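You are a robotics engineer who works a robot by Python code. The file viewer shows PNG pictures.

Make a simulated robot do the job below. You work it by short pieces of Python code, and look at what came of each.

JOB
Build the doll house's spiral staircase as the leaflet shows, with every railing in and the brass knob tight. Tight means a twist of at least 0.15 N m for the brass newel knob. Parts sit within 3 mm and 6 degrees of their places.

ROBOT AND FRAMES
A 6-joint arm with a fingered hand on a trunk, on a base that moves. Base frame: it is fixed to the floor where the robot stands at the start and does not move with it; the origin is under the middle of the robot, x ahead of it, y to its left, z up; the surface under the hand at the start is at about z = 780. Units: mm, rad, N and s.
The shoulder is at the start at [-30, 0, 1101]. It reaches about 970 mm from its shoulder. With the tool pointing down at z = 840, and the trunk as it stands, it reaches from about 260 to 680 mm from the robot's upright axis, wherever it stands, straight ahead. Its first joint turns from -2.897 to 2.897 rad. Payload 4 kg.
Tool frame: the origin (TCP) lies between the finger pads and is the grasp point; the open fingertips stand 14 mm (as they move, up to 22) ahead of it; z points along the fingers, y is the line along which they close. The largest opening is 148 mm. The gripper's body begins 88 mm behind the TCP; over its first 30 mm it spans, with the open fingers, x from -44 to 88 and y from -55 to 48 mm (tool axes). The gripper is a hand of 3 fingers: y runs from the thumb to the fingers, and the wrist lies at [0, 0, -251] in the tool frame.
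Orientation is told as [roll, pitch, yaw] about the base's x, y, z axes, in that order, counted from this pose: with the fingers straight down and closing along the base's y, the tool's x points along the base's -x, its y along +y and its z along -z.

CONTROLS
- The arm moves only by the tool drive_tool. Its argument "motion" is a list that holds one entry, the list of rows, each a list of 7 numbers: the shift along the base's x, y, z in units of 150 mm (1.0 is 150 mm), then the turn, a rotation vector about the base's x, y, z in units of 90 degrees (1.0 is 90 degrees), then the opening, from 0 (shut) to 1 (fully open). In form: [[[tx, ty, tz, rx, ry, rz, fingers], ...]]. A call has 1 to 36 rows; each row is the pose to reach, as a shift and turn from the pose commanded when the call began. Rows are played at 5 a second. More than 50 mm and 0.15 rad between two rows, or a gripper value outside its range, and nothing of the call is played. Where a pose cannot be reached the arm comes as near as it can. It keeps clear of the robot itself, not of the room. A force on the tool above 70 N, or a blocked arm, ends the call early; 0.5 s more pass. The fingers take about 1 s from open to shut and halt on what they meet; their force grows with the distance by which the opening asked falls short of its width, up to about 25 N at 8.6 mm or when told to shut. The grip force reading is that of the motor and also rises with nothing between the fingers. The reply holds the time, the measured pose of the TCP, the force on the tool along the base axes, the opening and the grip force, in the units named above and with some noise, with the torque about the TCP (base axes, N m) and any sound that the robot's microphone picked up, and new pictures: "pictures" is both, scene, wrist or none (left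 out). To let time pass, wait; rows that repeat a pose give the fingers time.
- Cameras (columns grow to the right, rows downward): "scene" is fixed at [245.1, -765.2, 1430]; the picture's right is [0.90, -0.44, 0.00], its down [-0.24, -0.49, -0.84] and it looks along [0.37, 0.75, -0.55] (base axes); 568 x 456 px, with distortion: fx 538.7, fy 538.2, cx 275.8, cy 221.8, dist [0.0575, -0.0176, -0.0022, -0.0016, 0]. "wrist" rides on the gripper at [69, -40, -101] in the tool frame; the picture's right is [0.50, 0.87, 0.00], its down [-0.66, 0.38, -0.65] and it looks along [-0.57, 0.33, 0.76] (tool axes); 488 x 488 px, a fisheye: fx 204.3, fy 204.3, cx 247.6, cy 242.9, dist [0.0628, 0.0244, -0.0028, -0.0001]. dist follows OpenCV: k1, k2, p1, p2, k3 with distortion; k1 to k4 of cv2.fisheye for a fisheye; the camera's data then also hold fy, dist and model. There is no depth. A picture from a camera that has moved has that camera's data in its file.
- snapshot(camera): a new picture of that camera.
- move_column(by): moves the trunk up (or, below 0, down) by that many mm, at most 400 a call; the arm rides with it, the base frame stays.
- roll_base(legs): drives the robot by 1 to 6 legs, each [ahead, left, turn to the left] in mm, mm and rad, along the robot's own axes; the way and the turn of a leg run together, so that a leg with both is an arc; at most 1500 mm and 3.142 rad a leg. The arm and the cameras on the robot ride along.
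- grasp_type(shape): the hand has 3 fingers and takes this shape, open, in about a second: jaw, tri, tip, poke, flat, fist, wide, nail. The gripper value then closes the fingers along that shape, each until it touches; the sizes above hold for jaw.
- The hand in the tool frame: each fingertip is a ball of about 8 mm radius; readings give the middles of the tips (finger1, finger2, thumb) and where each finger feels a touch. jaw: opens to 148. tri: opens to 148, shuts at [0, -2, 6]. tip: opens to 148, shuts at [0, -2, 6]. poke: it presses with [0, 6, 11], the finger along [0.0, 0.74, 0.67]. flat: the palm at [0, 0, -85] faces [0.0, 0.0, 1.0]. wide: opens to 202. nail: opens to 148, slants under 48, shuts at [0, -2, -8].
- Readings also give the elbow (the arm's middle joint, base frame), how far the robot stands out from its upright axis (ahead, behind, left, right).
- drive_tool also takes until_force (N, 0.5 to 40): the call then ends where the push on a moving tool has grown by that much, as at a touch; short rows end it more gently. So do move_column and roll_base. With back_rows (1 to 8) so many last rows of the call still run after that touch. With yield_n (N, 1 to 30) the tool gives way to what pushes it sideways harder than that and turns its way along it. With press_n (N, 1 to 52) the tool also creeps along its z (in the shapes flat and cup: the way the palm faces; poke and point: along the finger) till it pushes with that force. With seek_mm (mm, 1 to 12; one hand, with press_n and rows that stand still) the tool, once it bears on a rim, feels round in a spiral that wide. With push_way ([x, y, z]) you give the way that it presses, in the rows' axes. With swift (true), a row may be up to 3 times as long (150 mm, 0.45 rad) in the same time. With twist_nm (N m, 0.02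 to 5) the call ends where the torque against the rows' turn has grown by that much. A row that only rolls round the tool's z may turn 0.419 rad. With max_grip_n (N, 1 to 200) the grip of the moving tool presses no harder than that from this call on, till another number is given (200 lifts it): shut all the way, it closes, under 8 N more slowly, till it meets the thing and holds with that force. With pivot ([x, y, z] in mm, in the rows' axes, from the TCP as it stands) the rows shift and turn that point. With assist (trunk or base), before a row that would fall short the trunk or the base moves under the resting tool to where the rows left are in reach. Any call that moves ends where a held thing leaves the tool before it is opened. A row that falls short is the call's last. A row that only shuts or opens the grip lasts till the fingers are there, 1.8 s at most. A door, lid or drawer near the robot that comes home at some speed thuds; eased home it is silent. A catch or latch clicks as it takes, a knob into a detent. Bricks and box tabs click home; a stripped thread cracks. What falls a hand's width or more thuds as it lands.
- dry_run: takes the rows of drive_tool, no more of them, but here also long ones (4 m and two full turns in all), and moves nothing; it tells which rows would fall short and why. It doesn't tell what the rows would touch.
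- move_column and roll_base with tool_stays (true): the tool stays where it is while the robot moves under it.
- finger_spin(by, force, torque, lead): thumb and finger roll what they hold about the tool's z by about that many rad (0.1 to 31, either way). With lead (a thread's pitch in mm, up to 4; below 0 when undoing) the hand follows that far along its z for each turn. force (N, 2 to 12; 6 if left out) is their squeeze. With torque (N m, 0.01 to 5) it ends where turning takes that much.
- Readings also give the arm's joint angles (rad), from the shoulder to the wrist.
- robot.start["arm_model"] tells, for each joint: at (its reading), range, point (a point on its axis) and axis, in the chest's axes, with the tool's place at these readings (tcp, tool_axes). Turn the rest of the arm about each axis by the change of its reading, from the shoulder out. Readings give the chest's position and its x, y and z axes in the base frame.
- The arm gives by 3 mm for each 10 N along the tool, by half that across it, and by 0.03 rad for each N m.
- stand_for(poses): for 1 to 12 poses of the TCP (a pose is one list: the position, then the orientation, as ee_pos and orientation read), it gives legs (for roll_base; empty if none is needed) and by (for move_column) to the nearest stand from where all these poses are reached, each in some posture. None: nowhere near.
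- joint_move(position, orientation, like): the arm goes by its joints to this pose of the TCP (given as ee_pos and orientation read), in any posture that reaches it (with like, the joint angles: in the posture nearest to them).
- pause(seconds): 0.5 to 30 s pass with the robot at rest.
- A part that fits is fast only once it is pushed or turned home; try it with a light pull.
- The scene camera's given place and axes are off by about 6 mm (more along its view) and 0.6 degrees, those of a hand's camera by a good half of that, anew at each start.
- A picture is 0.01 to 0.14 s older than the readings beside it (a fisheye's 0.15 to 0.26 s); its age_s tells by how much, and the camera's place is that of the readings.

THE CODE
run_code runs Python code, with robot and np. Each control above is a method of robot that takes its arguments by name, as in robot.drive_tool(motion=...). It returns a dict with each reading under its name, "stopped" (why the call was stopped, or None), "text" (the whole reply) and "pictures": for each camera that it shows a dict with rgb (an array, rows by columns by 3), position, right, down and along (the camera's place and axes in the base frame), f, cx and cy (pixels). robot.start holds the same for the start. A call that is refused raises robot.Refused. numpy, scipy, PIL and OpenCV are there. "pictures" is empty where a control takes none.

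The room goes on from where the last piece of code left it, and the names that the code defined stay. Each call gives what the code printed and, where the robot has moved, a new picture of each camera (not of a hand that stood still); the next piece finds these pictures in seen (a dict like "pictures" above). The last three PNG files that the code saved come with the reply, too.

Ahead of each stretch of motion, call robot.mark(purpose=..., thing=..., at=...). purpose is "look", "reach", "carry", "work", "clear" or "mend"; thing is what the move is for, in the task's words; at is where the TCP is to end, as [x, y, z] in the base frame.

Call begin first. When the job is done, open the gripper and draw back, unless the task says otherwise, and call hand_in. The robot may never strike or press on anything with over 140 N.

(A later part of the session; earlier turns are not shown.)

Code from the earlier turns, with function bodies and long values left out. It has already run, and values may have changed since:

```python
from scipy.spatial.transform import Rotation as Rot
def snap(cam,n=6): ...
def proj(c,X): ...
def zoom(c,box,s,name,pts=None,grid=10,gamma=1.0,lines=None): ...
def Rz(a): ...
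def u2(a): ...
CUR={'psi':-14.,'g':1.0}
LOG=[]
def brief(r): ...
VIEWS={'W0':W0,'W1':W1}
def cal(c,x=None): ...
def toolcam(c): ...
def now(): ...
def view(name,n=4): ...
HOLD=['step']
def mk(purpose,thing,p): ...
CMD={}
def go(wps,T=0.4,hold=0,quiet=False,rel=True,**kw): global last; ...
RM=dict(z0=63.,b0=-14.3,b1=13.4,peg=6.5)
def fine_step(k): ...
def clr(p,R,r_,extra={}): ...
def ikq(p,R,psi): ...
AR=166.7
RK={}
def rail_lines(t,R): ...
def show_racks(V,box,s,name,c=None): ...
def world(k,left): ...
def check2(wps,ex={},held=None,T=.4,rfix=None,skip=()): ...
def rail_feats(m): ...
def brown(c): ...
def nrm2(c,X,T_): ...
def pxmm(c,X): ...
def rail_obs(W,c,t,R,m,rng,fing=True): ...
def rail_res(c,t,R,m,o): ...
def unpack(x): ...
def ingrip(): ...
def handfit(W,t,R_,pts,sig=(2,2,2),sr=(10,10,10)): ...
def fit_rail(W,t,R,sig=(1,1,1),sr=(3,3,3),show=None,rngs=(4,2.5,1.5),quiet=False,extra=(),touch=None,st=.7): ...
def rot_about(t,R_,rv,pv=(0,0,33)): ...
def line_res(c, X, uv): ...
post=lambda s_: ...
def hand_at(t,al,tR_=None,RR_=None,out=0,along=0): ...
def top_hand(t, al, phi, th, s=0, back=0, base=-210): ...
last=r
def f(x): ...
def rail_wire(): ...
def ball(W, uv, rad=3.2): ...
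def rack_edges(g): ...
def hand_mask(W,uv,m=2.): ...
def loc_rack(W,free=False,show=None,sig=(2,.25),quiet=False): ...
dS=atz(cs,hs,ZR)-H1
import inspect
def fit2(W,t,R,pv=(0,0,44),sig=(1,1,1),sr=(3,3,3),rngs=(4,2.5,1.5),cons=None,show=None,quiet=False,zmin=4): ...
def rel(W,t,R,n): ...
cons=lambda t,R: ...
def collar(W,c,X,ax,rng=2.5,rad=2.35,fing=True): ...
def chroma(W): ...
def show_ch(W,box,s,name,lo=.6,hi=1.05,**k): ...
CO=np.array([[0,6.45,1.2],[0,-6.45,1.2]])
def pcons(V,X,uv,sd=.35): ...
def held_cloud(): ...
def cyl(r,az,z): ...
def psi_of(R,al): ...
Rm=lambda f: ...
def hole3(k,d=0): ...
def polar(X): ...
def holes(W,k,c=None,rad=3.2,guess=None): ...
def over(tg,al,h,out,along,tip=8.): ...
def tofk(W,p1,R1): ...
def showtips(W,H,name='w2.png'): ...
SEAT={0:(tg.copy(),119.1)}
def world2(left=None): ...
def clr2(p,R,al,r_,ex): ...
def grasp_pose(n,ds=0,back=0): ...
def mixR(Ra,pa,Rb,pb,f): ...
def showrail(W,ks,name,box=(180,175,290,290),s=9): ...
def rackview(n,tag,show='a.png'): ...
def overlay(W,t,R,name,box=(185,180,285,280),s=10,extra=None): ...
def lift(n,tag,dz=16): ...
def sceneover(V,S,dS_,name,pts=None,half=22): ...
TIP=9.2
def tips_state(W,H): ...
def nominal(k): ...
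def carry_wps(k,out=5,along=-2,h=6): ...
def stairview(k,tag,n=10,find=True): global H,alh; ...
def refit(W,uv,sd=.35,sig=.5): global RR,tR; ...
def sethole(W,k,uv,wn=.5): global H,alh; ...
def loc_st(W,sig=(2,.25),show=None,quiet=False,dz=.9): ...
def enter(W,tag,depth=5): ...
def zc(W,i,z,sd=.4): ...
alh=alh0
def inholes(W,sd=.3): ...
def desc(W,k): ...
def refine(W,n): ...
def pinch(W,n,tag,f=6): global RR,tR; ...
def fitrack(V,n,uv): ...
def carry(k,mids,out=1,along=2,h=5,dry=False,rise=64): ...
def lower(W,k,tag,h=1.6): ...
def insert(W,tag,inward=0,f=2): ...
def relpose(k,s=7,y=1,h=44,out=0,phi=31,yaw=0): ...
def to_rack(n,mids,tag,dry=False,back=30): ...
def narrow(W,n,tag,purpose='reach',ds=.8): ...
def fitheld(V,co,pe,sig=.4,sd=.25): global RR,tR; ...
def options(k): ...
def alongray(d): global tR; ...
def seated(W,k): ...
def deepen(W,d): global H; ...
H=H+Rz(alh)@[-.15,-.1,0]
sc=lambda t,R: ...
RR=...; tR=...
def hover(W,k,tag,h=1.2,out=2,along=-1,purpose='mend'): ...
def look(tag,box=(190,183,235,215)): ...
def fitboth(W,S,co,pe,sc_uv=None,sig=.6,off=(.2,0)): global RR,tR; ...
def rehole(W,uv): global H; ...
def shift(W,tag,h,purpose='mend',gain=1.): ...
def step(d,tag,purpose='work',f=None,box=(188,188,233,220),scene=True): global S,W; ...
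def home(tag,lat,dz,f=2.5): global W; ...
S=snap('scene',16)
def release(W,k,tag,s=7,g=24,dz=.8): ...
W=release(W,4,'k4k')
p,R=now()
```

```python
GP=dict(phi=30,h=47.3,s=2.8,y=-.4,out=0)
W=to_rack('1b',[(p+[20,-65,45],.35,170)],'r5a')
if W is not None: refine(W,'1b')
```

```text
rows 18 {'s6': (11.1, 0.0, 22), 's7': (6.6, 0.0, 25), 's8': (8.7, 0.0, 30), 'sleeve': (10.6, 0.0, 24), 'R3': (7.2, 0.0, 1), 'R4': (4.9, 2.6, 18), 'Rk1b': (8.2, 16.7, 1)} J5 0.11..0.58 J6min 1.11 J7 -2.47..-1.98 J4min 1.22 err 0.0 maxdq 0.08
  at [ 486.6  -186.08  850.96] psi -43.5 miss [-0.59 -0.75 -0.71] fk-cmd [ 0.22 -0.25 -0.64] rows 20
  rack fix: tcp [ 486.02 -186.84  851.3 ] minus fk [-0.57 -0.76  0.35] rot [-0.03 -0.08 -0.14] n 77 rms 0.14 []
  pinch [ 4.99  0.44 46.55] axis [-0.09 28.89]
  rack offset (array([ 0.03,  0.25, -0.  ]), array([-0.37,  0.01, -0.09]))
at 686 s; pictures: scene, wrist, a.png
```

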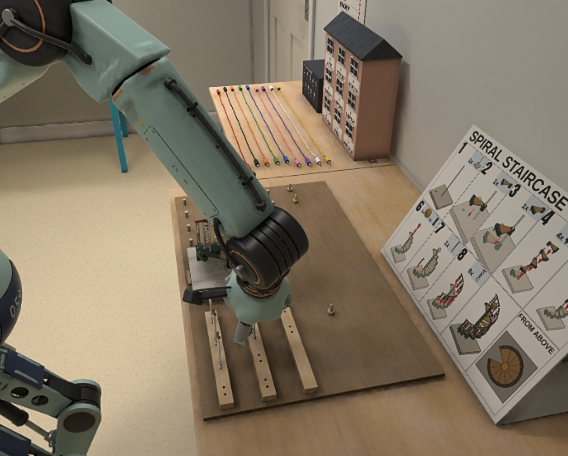

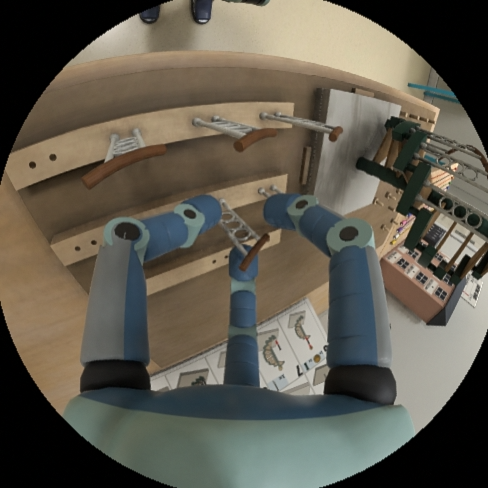

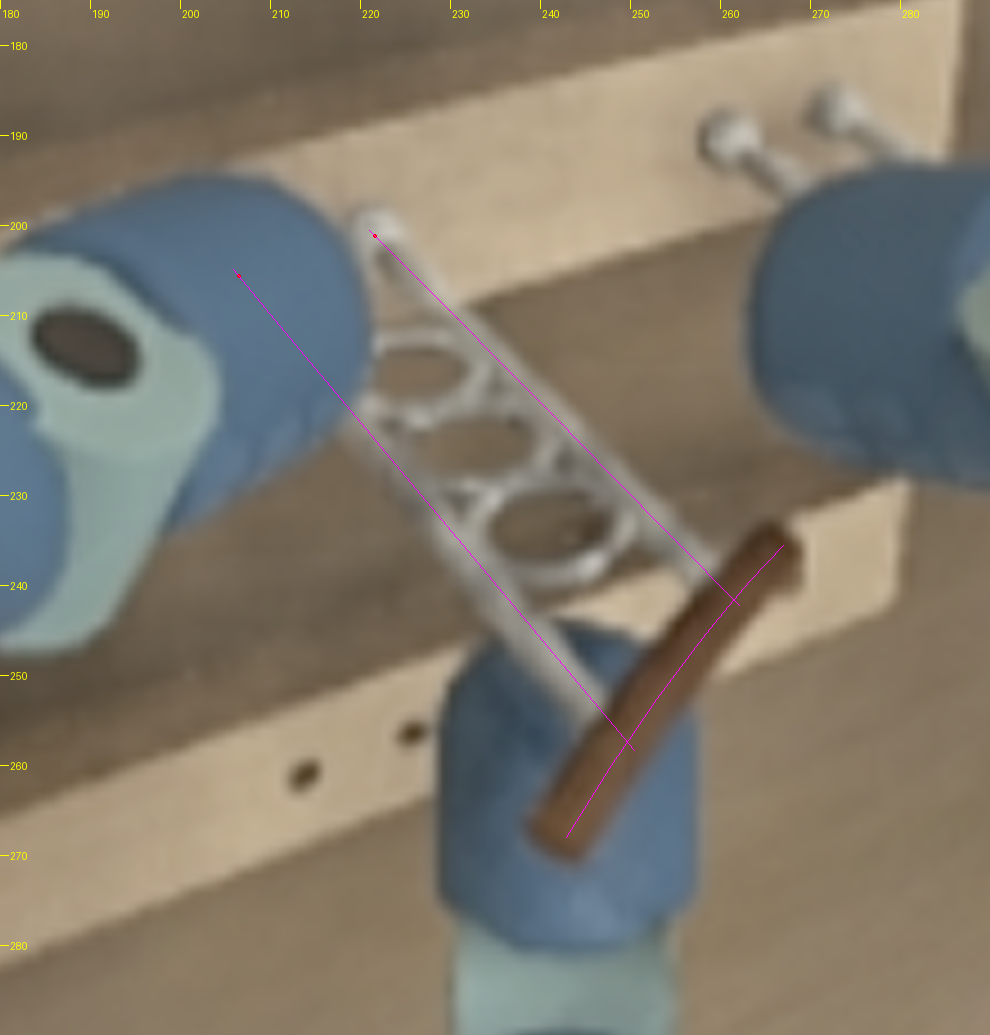

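```python
def pinch(W,n,tag,f=6):
    global tR,RR,last
    p1,R1,ps=grasp_pose(n);p1,R1=tofk(W,p1,R1);p,R=now()
    mk('reach','railing',p1);d=(p1-p)/150;rv=Rot.from_matrix(R1@R.T).as_rotvec()/(np.pi/2)
    rows=[[float(x) for x in np.r_[d*a,rv*a,g/148]] for a,g in((.5,28),(1,24),(1,0),(1,0),(1,0))]
    r=robot.drive_tool(motion=[rows],max_grip_n=f);last=r;LOG.append(r);CMD.clear();CUR['g']=0;now();brief(r);HOLD[0]='rail'
    V=view(tag+'b',8);pw,Rw,cw=loc_rack(V);print('  pinch',(pw+Rw@[0,0,4]-RK[n])@Rz(AR))
    t0=(RK[n]-pw)@Rw;R0_=Rw.T@Rz(AR)
    cons=lambda t,R:np.concatenate([((t+R@np.array([0,s*6.45,-2])-t0)@R0_-[0,s*6.45,0])[:2]/.3 for s in(1,-1)]+[[((t-t0)@R0_)[2]/1.2-.7]])
    tR,RR=fit2(V,t0,R0_,sig=(4,4,4),sr=(5,5,5),rngs=(6,3,1.5),cons=cons,zmin=46);print(rel(V,tR,RR,n));ingrip();overlay(V,tR,RR,'a.png');return V
V=pinch(W,'1b','r5')
if sum(t_ is not None for t_ in last['touch'])>=3: V=lift('1b','r5')
```

```text
t:687.8 | force:[-0.3, 0.6, -0.6] | torque:[-0.03, 0.01, -0.02] | grip_width:3.0 | gripper_force:6.1 | fingertips:[[7.0, 2.7, 4.1], [-7.8, 5.5, 8.2], [-0.1, -7.6, 4.8]] | joint angles:[0.569, 0.768, 0.0, 1.529, 0.583, 1.105, -2.005] {'mean force': [-0.33, -0.29, 0.32], 'touch': [[1.9, 4.2, 5.3], [-3.3, 1.7, 5.9], [-3.3, -4.7, 4.5]], "joints allow a turn about the tool's z of": [4.887, -0.873]}
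  rack fix: tcp [ 488.38 -186.94  852.5 ] minus fk [-0.29 -1.27  0.68] rot [ 0.06 -0.01 -0.04] n 79 rms 0.13 []
  pinch [ 2.62 -0.24 47.74]
fit d [-2.21 -0.25  0.91  0.21 -2.86  2.84] sd [0.79 0.35 0.86 0.43 1.   1.43] foot sd [0.29 0.2  0.81] n 12 [False  True] 6 cost 5.6 w 2.04
(array([-0.02, -0.03,  0.97]), array([ 0.21, -2.86,  2.84]))
  tips [[9.5, -5.6, 49.2], [-4.8, -2.6, 43.9], [8.7, 4.9, 42.3]] touch [[4.3, -4.8, 47.8], [1.1, -0.8, 45.1], [4.5, 4.5, 43.3]]
  foot [ 491.63 -184.55  801.59] yaw 169.6 lean out -2.9 along -0.2
t:689.2 | force:[-0.7, 0.3, 0.1] | torque:[-0.04, 0.01, 0.01] | grip_width:3.3 | gripper_force:5.9 | fingertips:[[7.0, 2.7, 4.1], [-7.8, 3.8, 6.6], [-0.1, -7.6, 4.8]] | joint angles:[0.571, 0.74, 0.0, 1.527, 0.576, 1.129, -1.99] {'mean force': [-0.02, -0.08, 0.16], 'touch': [[2.5, 2.8, 5.1], [-2.7, 2.2, 6.3], None], "joints allow a turn about the tool's z of": [4.887, -0.873]}
  at [ 490.15 -186.61  868.32] psi -43.3 miss [ 1.48 -0.95  0.49] fk-cmd [0. 0. 0.] rows 7
  rack fix: tcp [ 489.2  -187.33  868.53] minus fk [-0.95 -0.72  0.21] rot [-0.06 -0.03 -0.06] n 91 rms 0.20 []
at 689 s; pictures: scene, wrist, a.png, b.png, c.png
```

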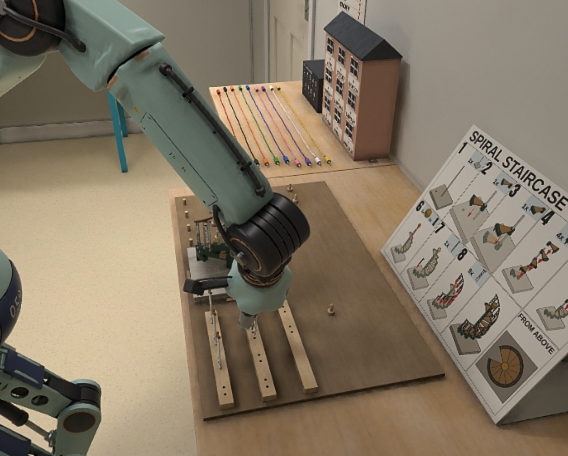

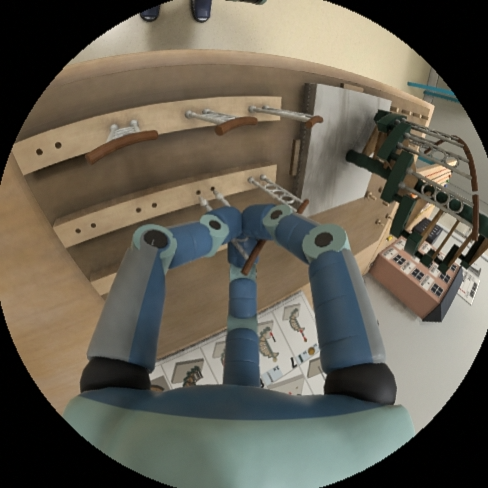

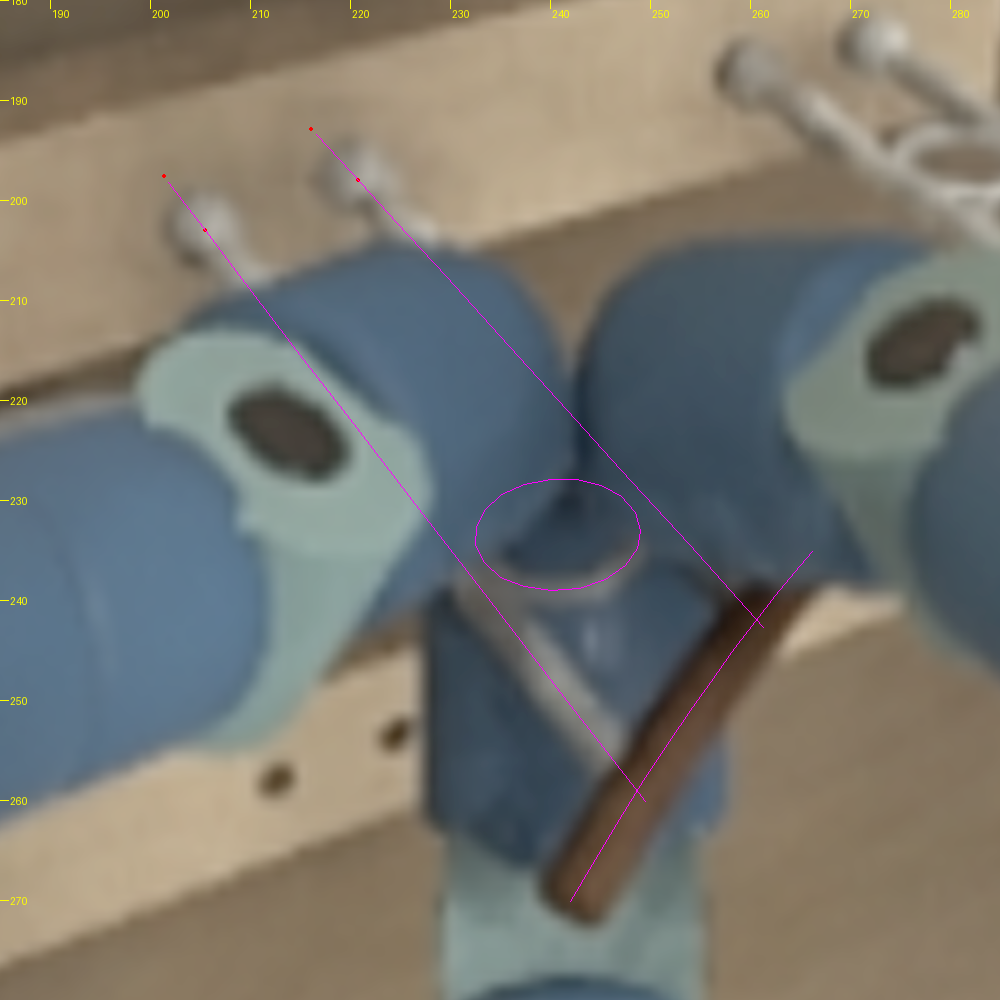

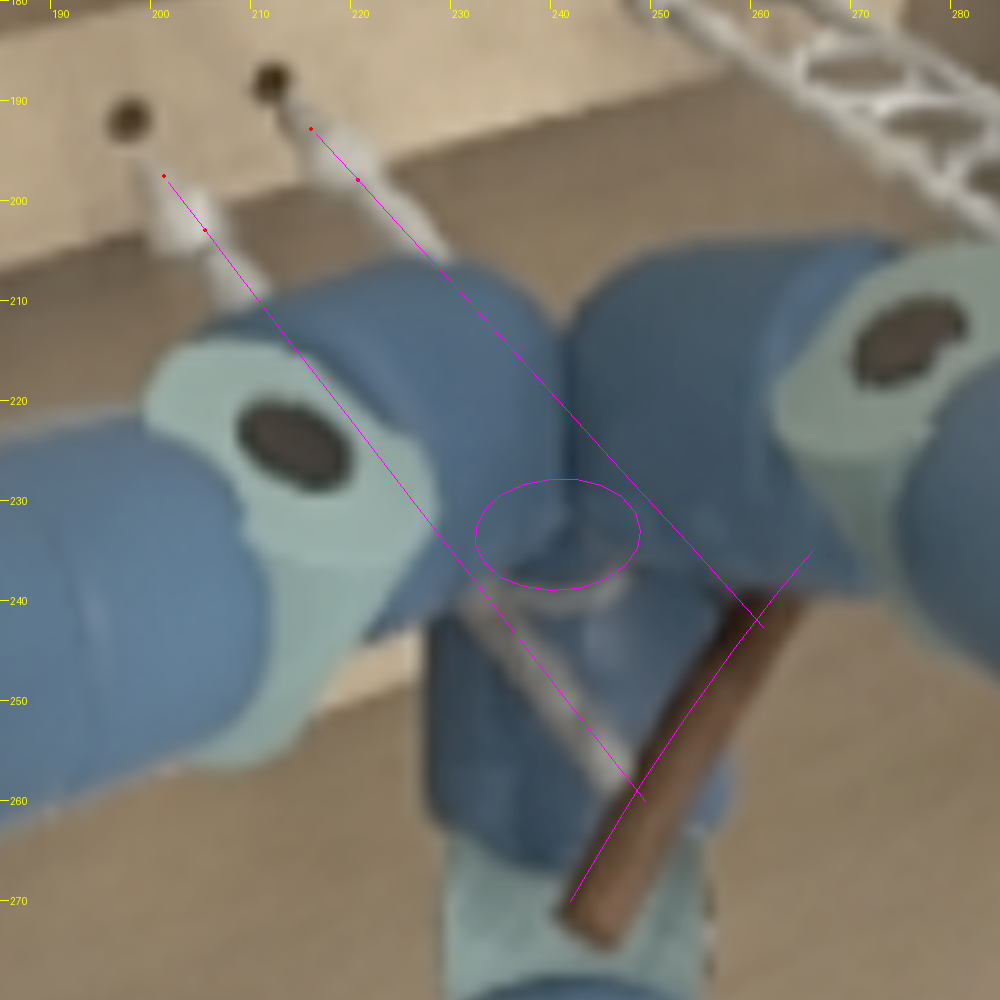

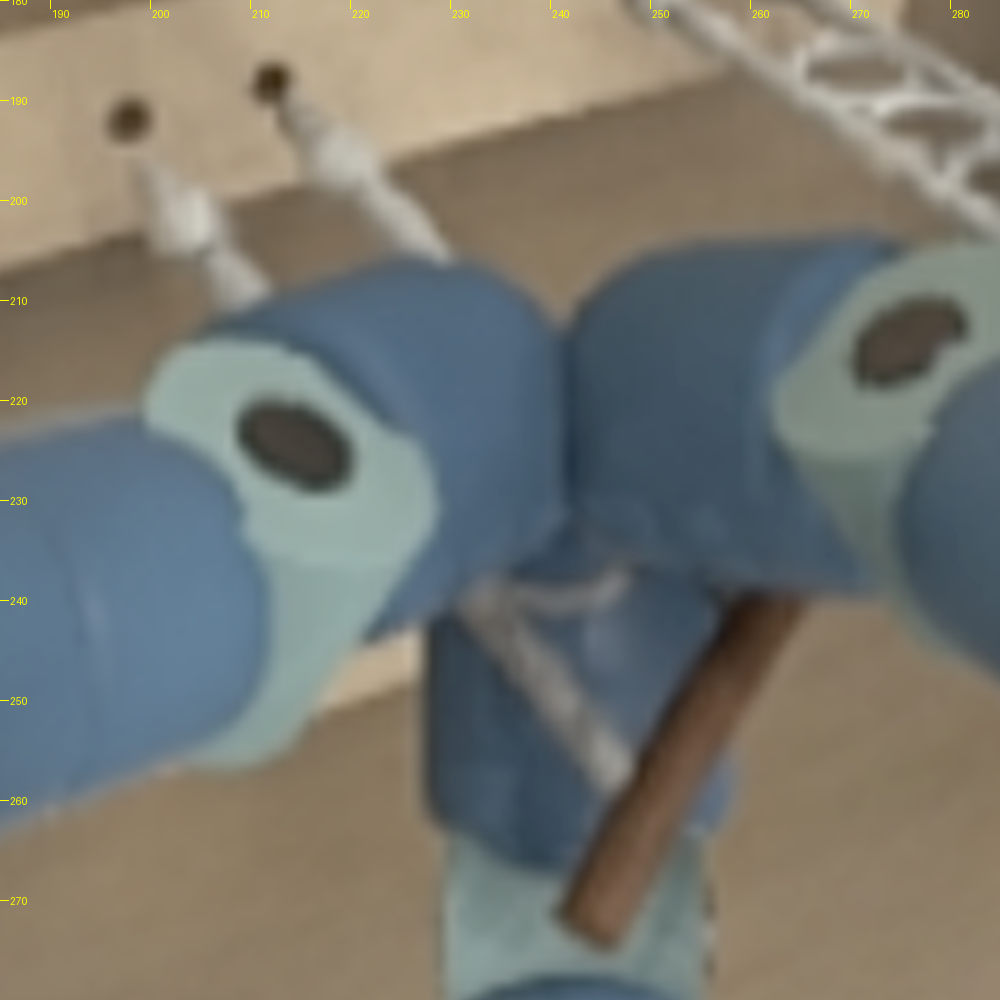

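```python
tR,RR=fitrack(VIEWS['r5b'],'1b',[(205.4,202.7),(220.8,197.8)])
fitheld(V,[(203.7,202.0),(219.1,196.0)],[(199.7,196.5),(214.4,191.1)]);alongray(.5);ingrip()
S=snap('scene',16);sceneover(V,S,dS,'s.png',RK['1b']+(CO-[0,0,1.2])@Rz(AR).T);options(5);OFFS=np.array([.3,-1.7,1.3])
carry(5,[([505,-165,990],.4,200)],out=1.5,along=0,rise=60,dry=True)
```

```text
fit d [-2.38 -0.33  0.71  0.28 -3.14  2.59] sd [0.53 0.24 0.54 0.26 0.55 1.09] foot sd [0.26 0.17 0.51] n 12 [False  True] 6 cost 5.8 w 2.04
(array([ 0.02, -0.06,  0.78]), array([ 0.28, -3.14,  2.59]))
fit d [-0.23  0.18  0.25  1.28 -2.58  4.23] sd [0.32 0.14 0.27 0.13 0.25 0.91] foot sd [0.23 0.14 0.25] n 12 [False  True] 6 cost 6.8 w 2.04
  tips [[9.5, -6.4, 48.4], [-3.7, -0.5, 44.3], [9.0, 4.0, 41.3]] touch [[5.6, -4.5, 46.8], [1.4, -2.0, 44.6], None]
  foot [ 491.03 -186.49  818.72] yaw 173.5 lean out -5.7 along -1.2
-1 0 {'R4': (-0.1, 1)} -215.7 [ 7.9  30.92] [-0.02  1.59 -2.83]
1 0 {'R4': (1.6, 1)} -215.2 [ 9.61 30.92] [ 0.01  1.61 -2.86]
1 2 {'R4': (2.9, 1)} -215.3 [ 9.59 32.88] [-0.    1.66 -2.86]
3 2 {'R4': (4.6, 1)} -214.7 [11.26 32.88] [ 0.02  1.67 -2.88]
rows 22 {'s6': (4.4, 21.0, 181), 'R4': (3.9, 20.4, 219), 's5': (0.1, 21.0, 177)} J5 -0.00..0.57 J6min 1.14 J7 -2.90..-1.95 J4min 1.03 err 0.0 maxdq 0.09
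not run
at 689 s; pictures: s.png
```

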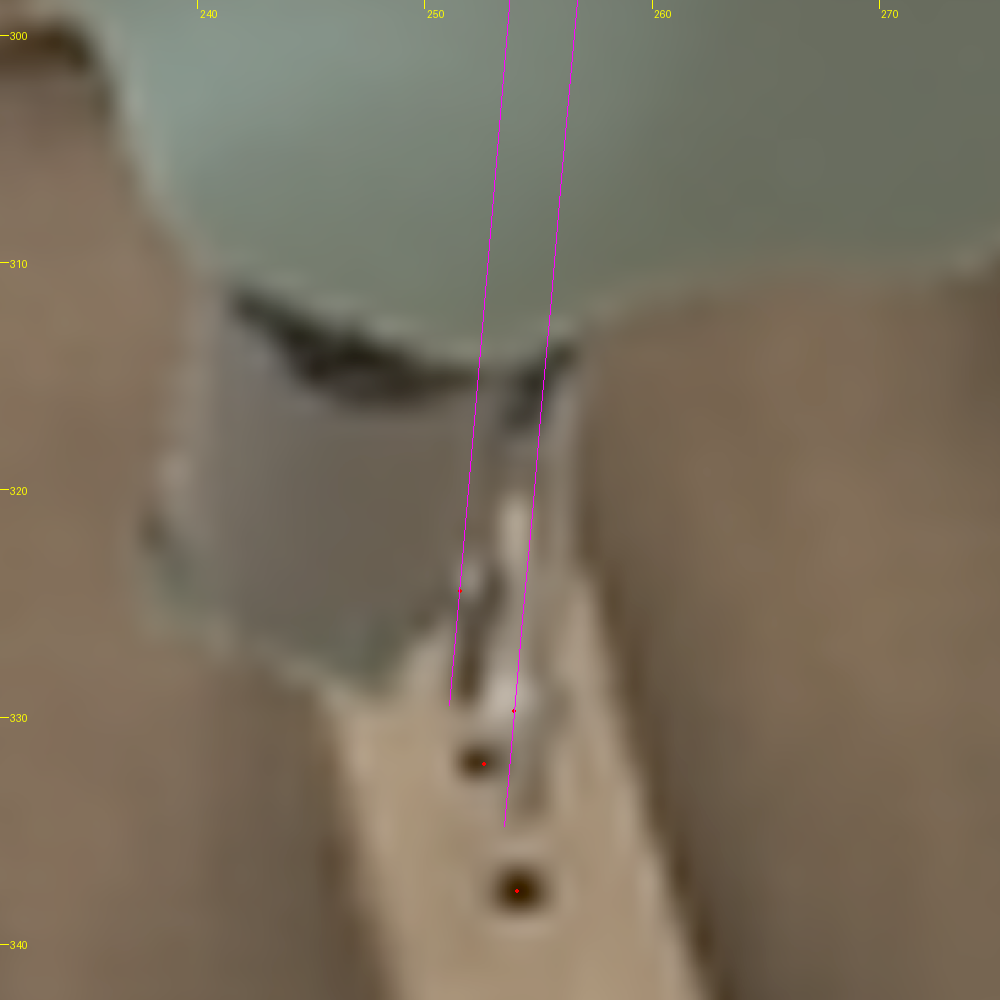

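```python
alongray(-1.1)
W=carry(5,[([505,-165,990],.4,200)],out=1.5,along=0,rise=60)
S=snap('scene',16);sceneover(W,S,np.zeros(3),'s.png',np.r_[H,hole3(6,-.3)],half=14)
```

```text
rows 22 {'s6': (4.4, 21.0, 181), 'R4': (3.9, 20.4, 219), 's5': (0.1, 21.0, 177)} J5 -0.00..0.57 J6min 1.14 J7 -2.90..-1.95 J4min 1.02 err 0.0 maxdq 0.09
t:694.3 | force:[-0.7, -0.9, 1.0] | torque:[0.01, -0.02, 0.01] | grip_width:3.2 | gripper_force:5.4 | fingertips:[[7.0, 2.7, 4.1], [-7.8, 4.4, 6.6], [-0.1, -7.6, 4.8]] | joint angles:[0.12, 0.672, 0.0, 1.262, 0.009, 1.623, -2.864] {'mean force': [-0.11, -0.02, 0.12], 'touch': [[3.9, 2.4, 4.9], [-4.3, 1.6, 6.0], None], "joints allow a turn about the tool's z of": [5.76, 0.0]}
  at [519.31 -64.63 978.7 ] psi 52.9 miss [-1.96  1.09 -0.32] fk-cmd [-1.96  1.09 -0.32] rows 25
  stair fix: tcp [520.91 -66.85 980.21] minus fk [ 1.6  -2.22  1.52] rot [ 0.04 -0.14 -0.  ] n [36 27  0 12] rms 0.14
  holes 5 [[57.32, 4.53], [57.29, -8.33]] sep 12.83 al 269.3
  tips-holes (out,along,up) [[-0.36, -2.33, 4.85], [-0.64, -2.4, 4.83]] lean out 1.1 along -0.2
at 694 s; pictures: scene, wrist, b.png, c.png, s.png
```

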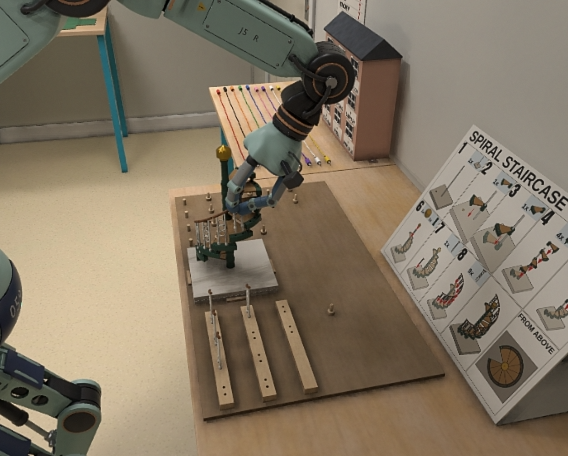

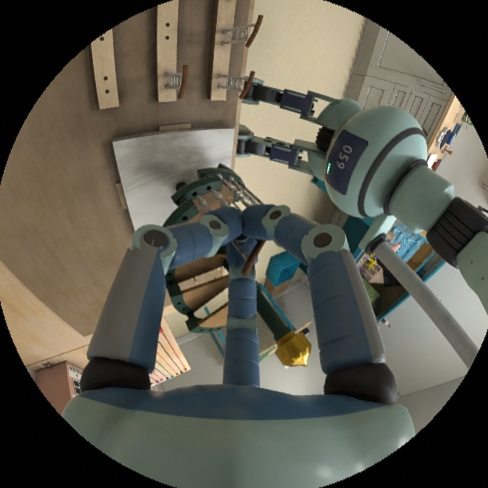

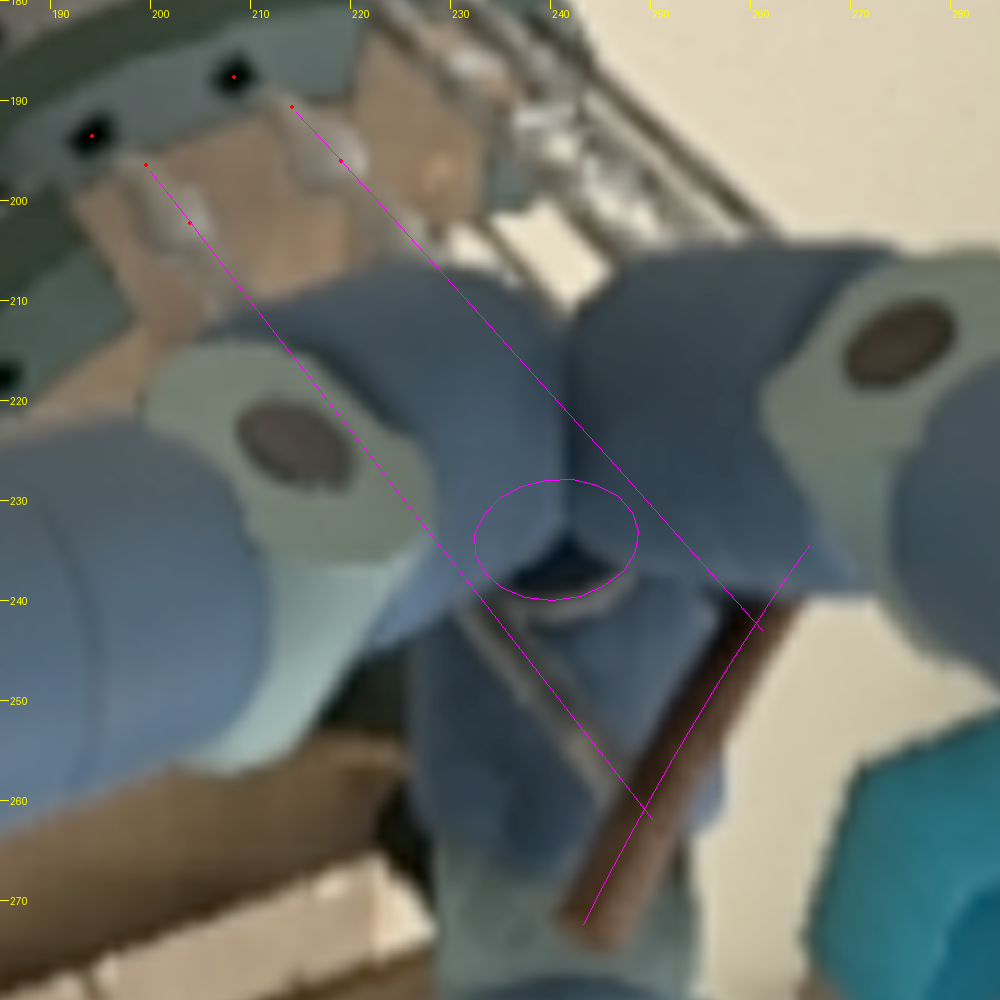

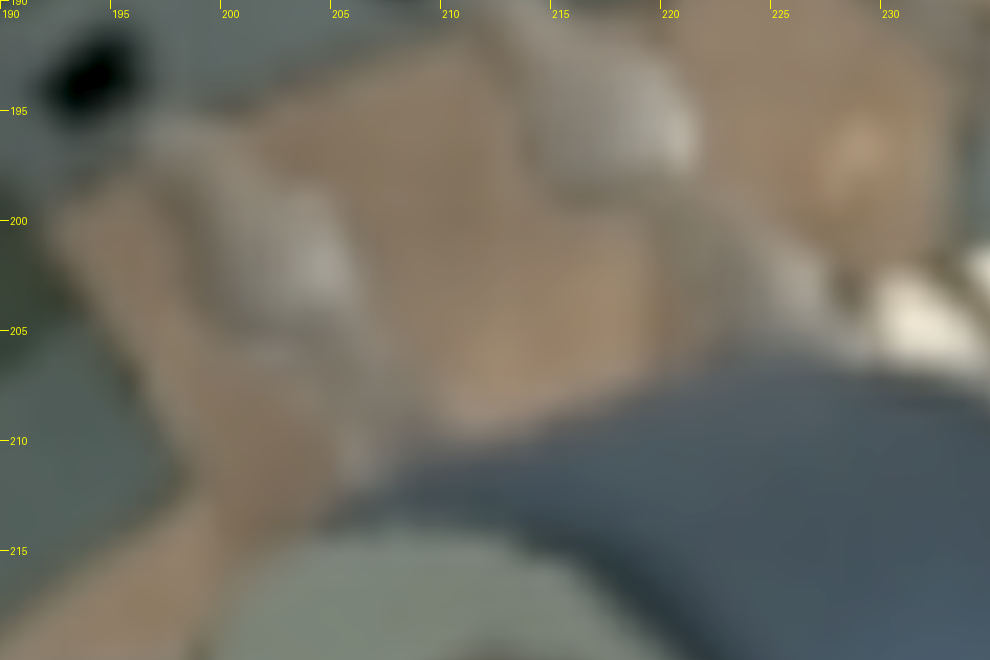

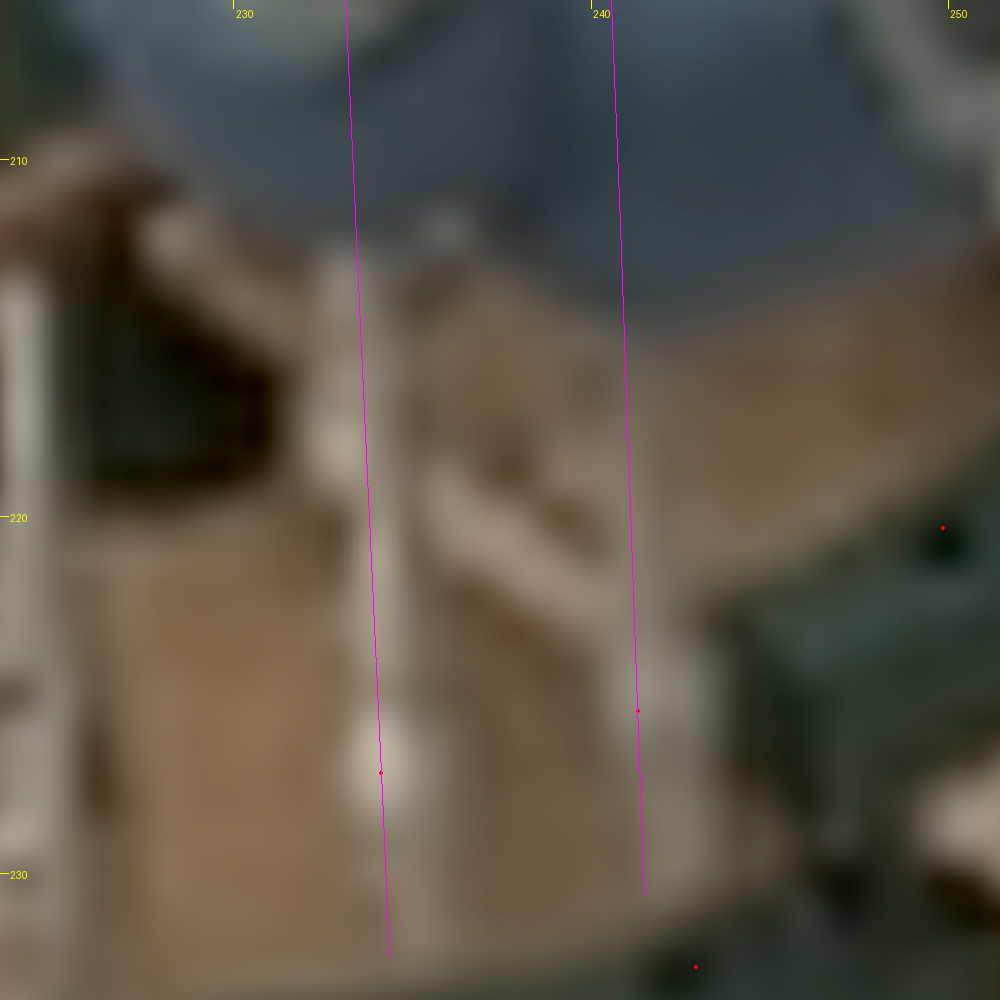

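```python
fitheld(W,[(202.8,202.2),(217.7,195.8)],[(198.6,196.7),(213.2,190.7)],sig=.25)
W=shift(W,'k5b',1.5,'carry');print(last['touch'],last['grip_width'])
S=snap('scene',16)
def sceneover(V,S,dS_,name,pts=None,half=22,zc_=6):
    cS=cal(S);ft=V['pw']+V['Rw']@tR+dS_;Rr=V['Rw']@RR;L=rail_lines(ft,Rr)+[ft+np.array([[0,s_*6.45,z] for z in(0,-RM['peg'])])@Rr.T for s_ in(1,-1)];uv=proj(cS,(ft+Rr@[0,0,zc_])[None])[0]
    P=ft+CO@Rr.T;zoom(S,(uv[0]-half,uv[1]-half,uv[0]+half,uv[1]+half),400/half,name,gamma=.75,lines=[proj(cS,l) for l in L],pts=proj(cS,P if pts is None else np.r_[P,pts+dS_]),grid=5)
sceneover(W,S,np.zeros(3),'s.png',H,half=12)
```

```text
fit d [-0.12  0.28  0.07  0.77 -0.78  1.34] sd [0.22 0.1  0.16 0.13 0.22 0.96] foot sd [0.17 0.13 0.16] n 10 [False  True] 1 cost 6.9 w 2.04
  tips-holes (out,along,up) [[0.1, -1.33, 5.02], [0.12, -1.4, 4.81]] lean out 0.3 along -0.9
  at [521.33 -64.66 975.48] psi 52.8 miss [ 0.65 -0.12  0.2 ] fk-cmd [-0.91  0.75 -0.06] rows 6
  stair fix: tcp [522.41 -62.81 969.62] minus fk [ 1.08  1.84 -5.86] rot [-0.57  0.6   0.19] n [36 27  0  7] rms 0.16
  tips-holes (out,along,up) [[-3.14, 0.68, -5.61], [-3.14, 0.61, -5.93]] lean out -0.4 along -1.4
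[[3.2, 2.5, 5.2], [-4.0, 2.6, 6.0], None] 3.2
at 696 s; pictures: scene, wrist, c.png, s.png
```

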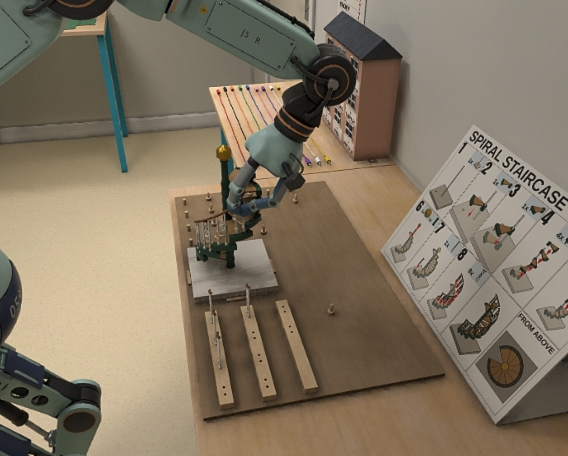

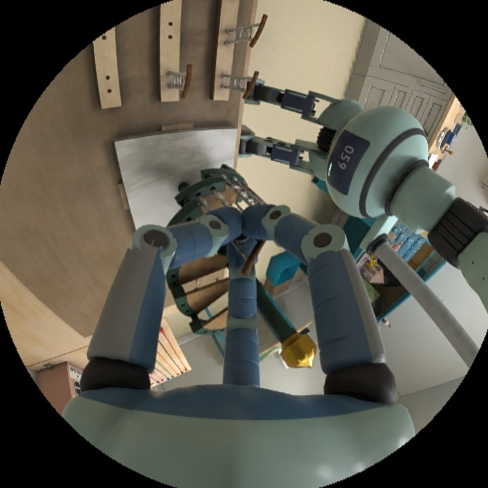

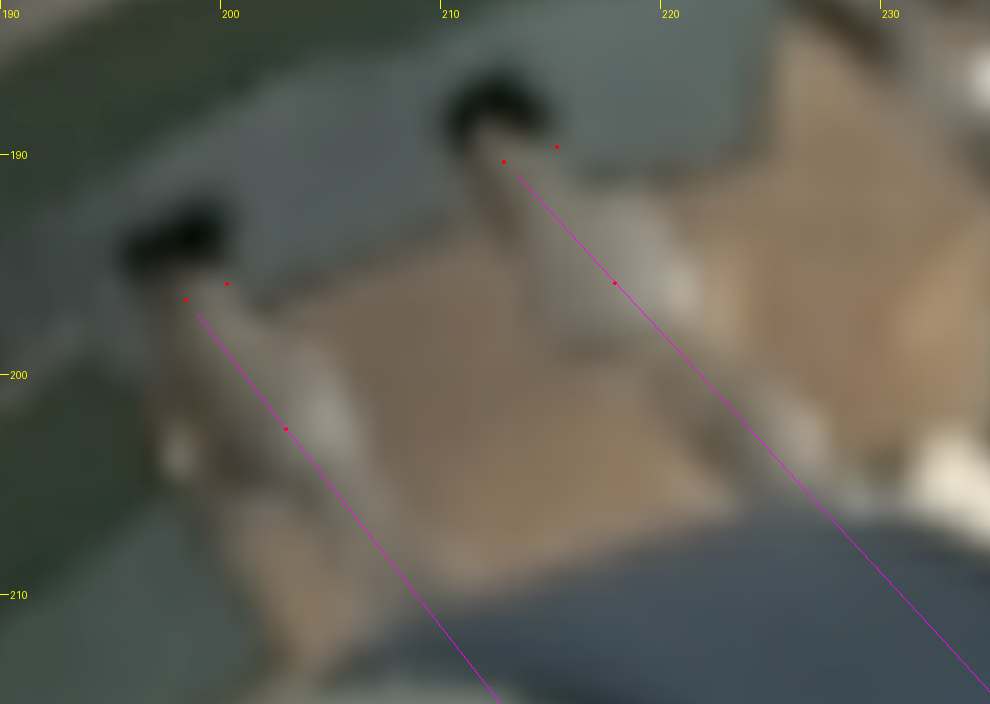

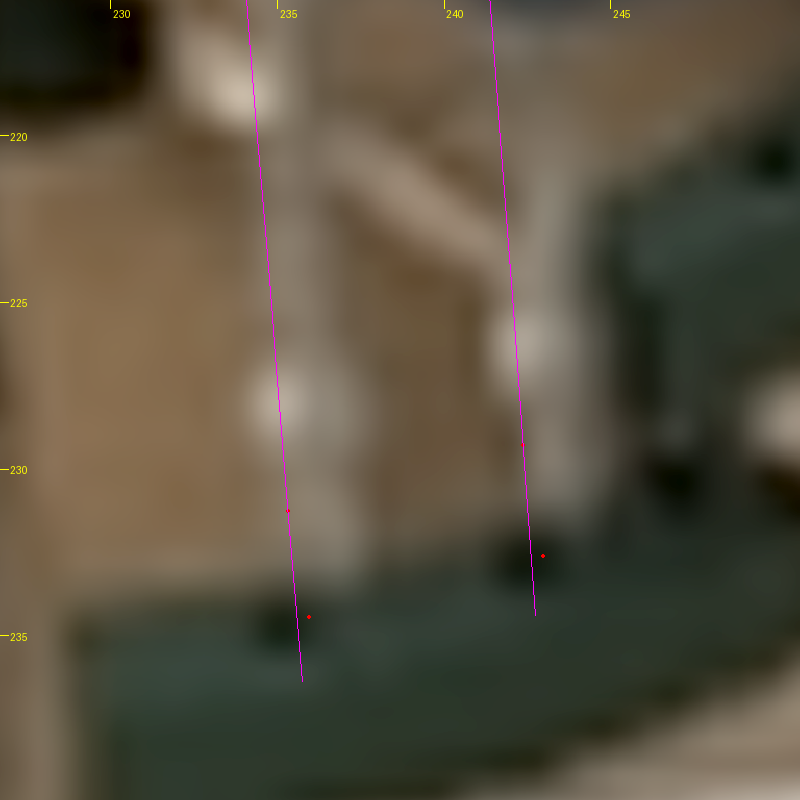

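```python
src=inspect.getsource(loc_st).replace("return np.r_[((proj(c,E_)-q)*n).sum(1)*ok/.45,x/np.repeat(sig,3),(c['position'][2]-c0['position'][2]-dz)/.5]","r_=((proj(c,E_)-q)*n).sum(1)*ok/.45;return np.r_[np.sign(r_)*np.sqrt(np.log1p(r_**2)),x/np.repeat(sig,3),(c['position'][2]-c0['position'][2]-dz)/.4]").replace("s=least_squares(f,x,loss='soft_l1')","s=least_squares(f,x)").replace("dz=.9","dz=1.2")
import linecache
def redefine(src,name):
    fn=f'<{name}{len(linecache.cache)}>';linecache.cache[fn]=(len(src),None,src.splitlines(True),fn);exec(compile(src,fn,'exec'),globals())
redefine(src,'loc_st');loc_st(W,show='w.png');loc_st(VIEWS['k5a'])
H,alh=holes(VIEWS['k5a'],5);rehole(W,[(198.2,194.7),(212.6,188.4)]);tips_state(W,H)
def offset2(W,S,dw,ds,sds=(.3,.45)):
    X=H.mean(0);B=Rz(alh);J=lambda c:np.array([(proj(c,(X+.1*B[:,i])[None])-proj(c,X[None]))[0]/.1 for i in range(3)]).T
    A=np.r_[J(W['cw'])/.25,J(cal(S))/np.array(sds)[:,None]];b=np.r_[np.array(dw)/.25,np.array(ds)/sds]
    x,res,_,_=np.linalg.lstsq(A,b,rcond=None);print('  offset',x,'sd',np.sqrt(np.diag(np.linalg.inv(A.T@A))),'chi2',res);return x
def tippx(W):
    c=toolcam(W);return (proj(c,tR+np.array([[0,6.45,-TIP],[0,-6.45,-TIP]])@RR.T)-proj(W['cw'],H)).mean(0)
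print(tippx(W));offset2(W,S,tippx(W),(1.15,-1.7))
```

```text
stair fix: tcp [523.25 -66.89 977.04] minus fk [ 1.92 -2.23  1.56] rot [ 0.01 -0.13  0.02] n [36 27  0 12] rms 0.14
  stair fix: tcp [520.83 -66.69 980.19] minus fk [ 1.52 -2.06  1.5 ] rot [ 0.01 -0.1  -0.01] n [36 27  0 12] rms 0.13
  holes 5 [[57.24, 4.5], [57.21, -8.38]] sep 12.83 al 269.3
  tips-holes (out,along,up) [[0.23, 1.0, 1.84], [0.24, 0.93, 1.64]] lean out 0.3 along -0.9
[-0.31  1.26]
  offset [1.87 1.58 4.03] sd [0.68 0.26 0.91] chi2 [0.06]
at 696 s; pictures: w.png
```

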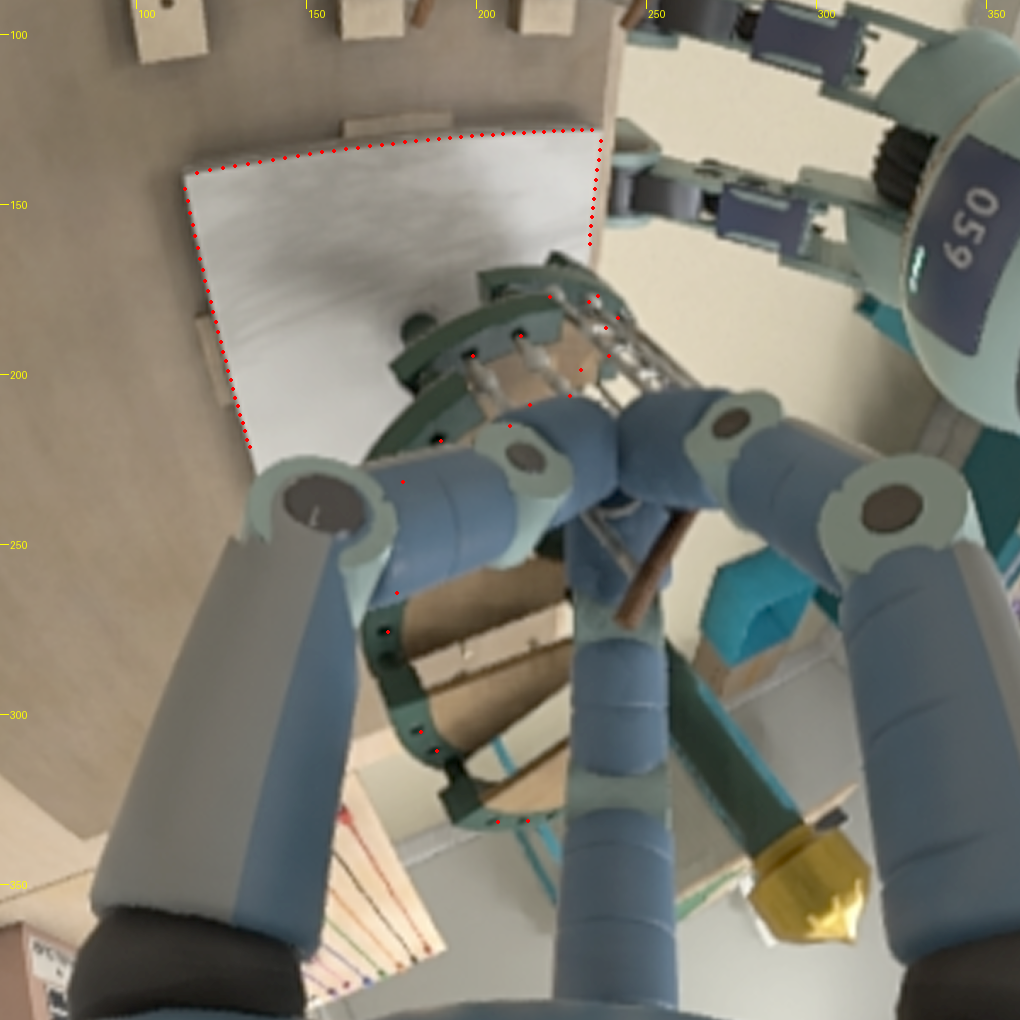

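```python
V=W;alongray(1.4)
W=shift(W,'k5c',.9,'carry');print(last['touch'],last['grip_width'],tippx(W))
S=snap('scene',20);sceneover(W,S,np.zeros(3),'s.png',H,half=12)
```

```text
tips-holes (out,along,up) [[1.08, 1.31, 2.91], [1.08, 1.24, 2.71]] lean out 0.3 along -0.9
  at [521.19 -64.63 974.11] psi 52.8 miss [ 1.12 -1.07  0.54] fk-cmd [ 0.21 -0.32  0.48] rows 5
  stair fix: tcp [521.99 -66.3  975.57] minus fk [ 0.8  -1.67  1.46] rot [-0.   -0.12 -0.01] n [36 26  0 12] rms 0.11
  tips-holes (out,along,up) [[0.59, 0.18, 1.45], [0.6, 0.11, 1.22]] lean out 0.2 along -1.0
[[3.2, 1.8, 5.5], [-3.7, 1.6, 6.1], None] 2.8 [0.32 0.28]
at 697 s; pictures: scene, wrist, c.png, s.png
```

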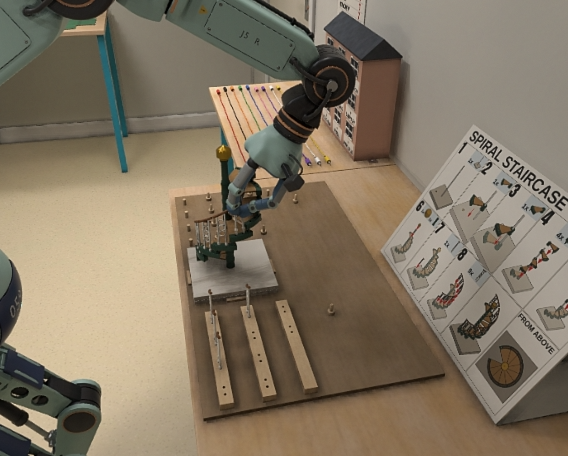

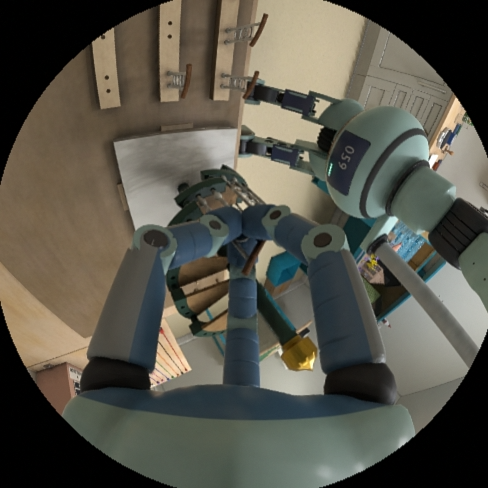

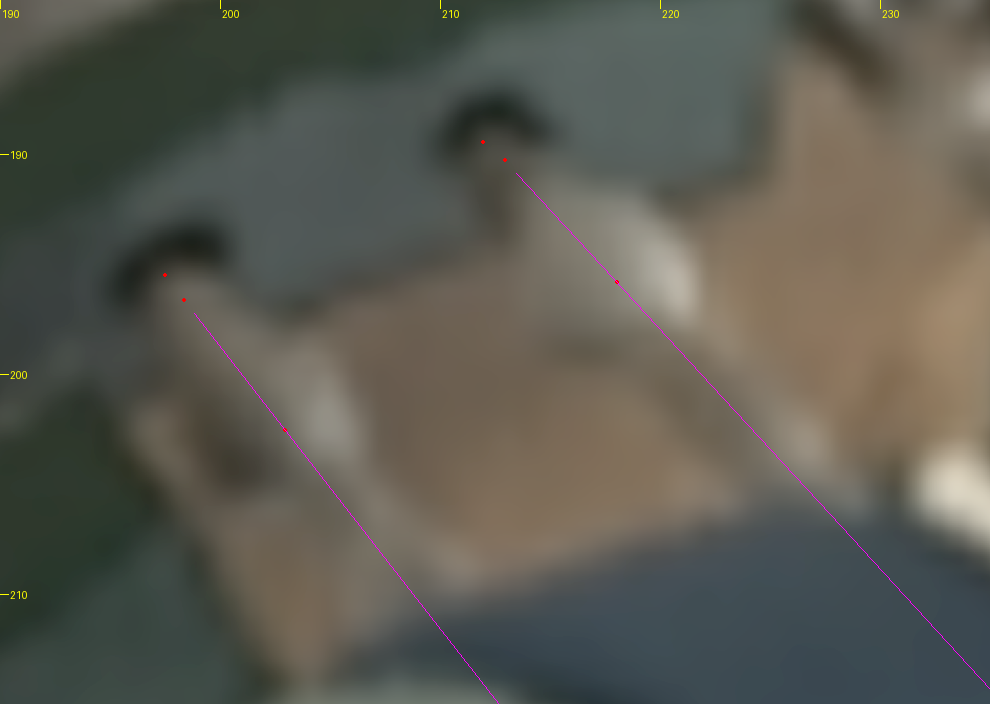

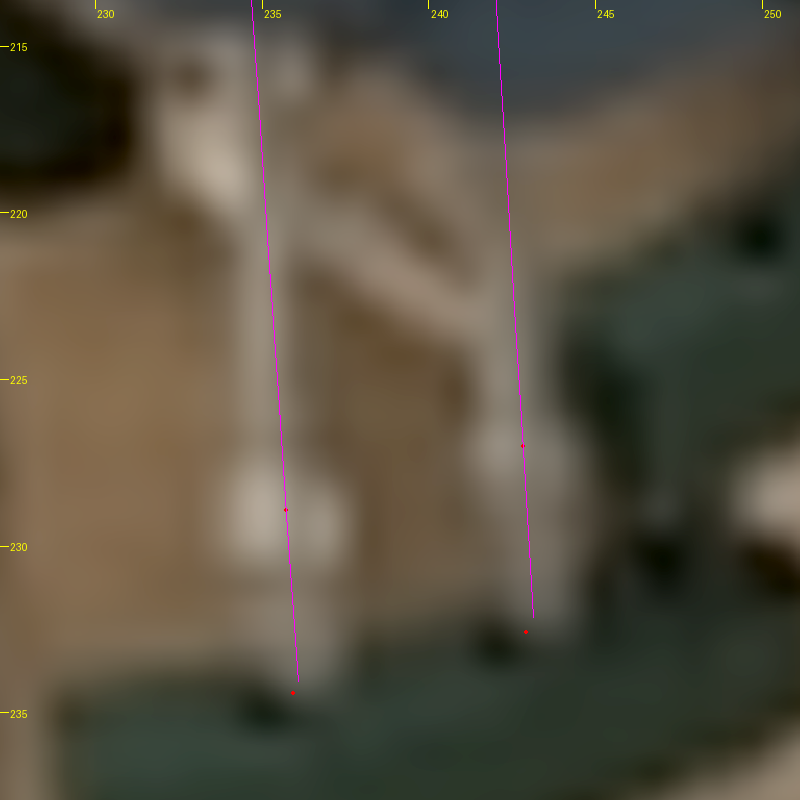

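```python
x=offset2(W,S,(.2,.6),(.75,-.95))
print(proj(cal(S),W['pw']+(tR+np.array([[0,6.45,-TIP],[0,-6.45,-TIP]])@RR.T)@W['Rw'].T),proj(cal(S),H))
zoom(S,(230,224,250,239),45,'s.png',gamma=.8,grid=1)
```

```text
offset [1.55 0.75 2.97] sd [0.69 0.26 0.92] chi2 [0.13]
[[243.12 232.04]
 [236.08 233.98]] [[242.92 232.59]
 [235.91 234.41]]
at 697 s; pictures: s.png
```

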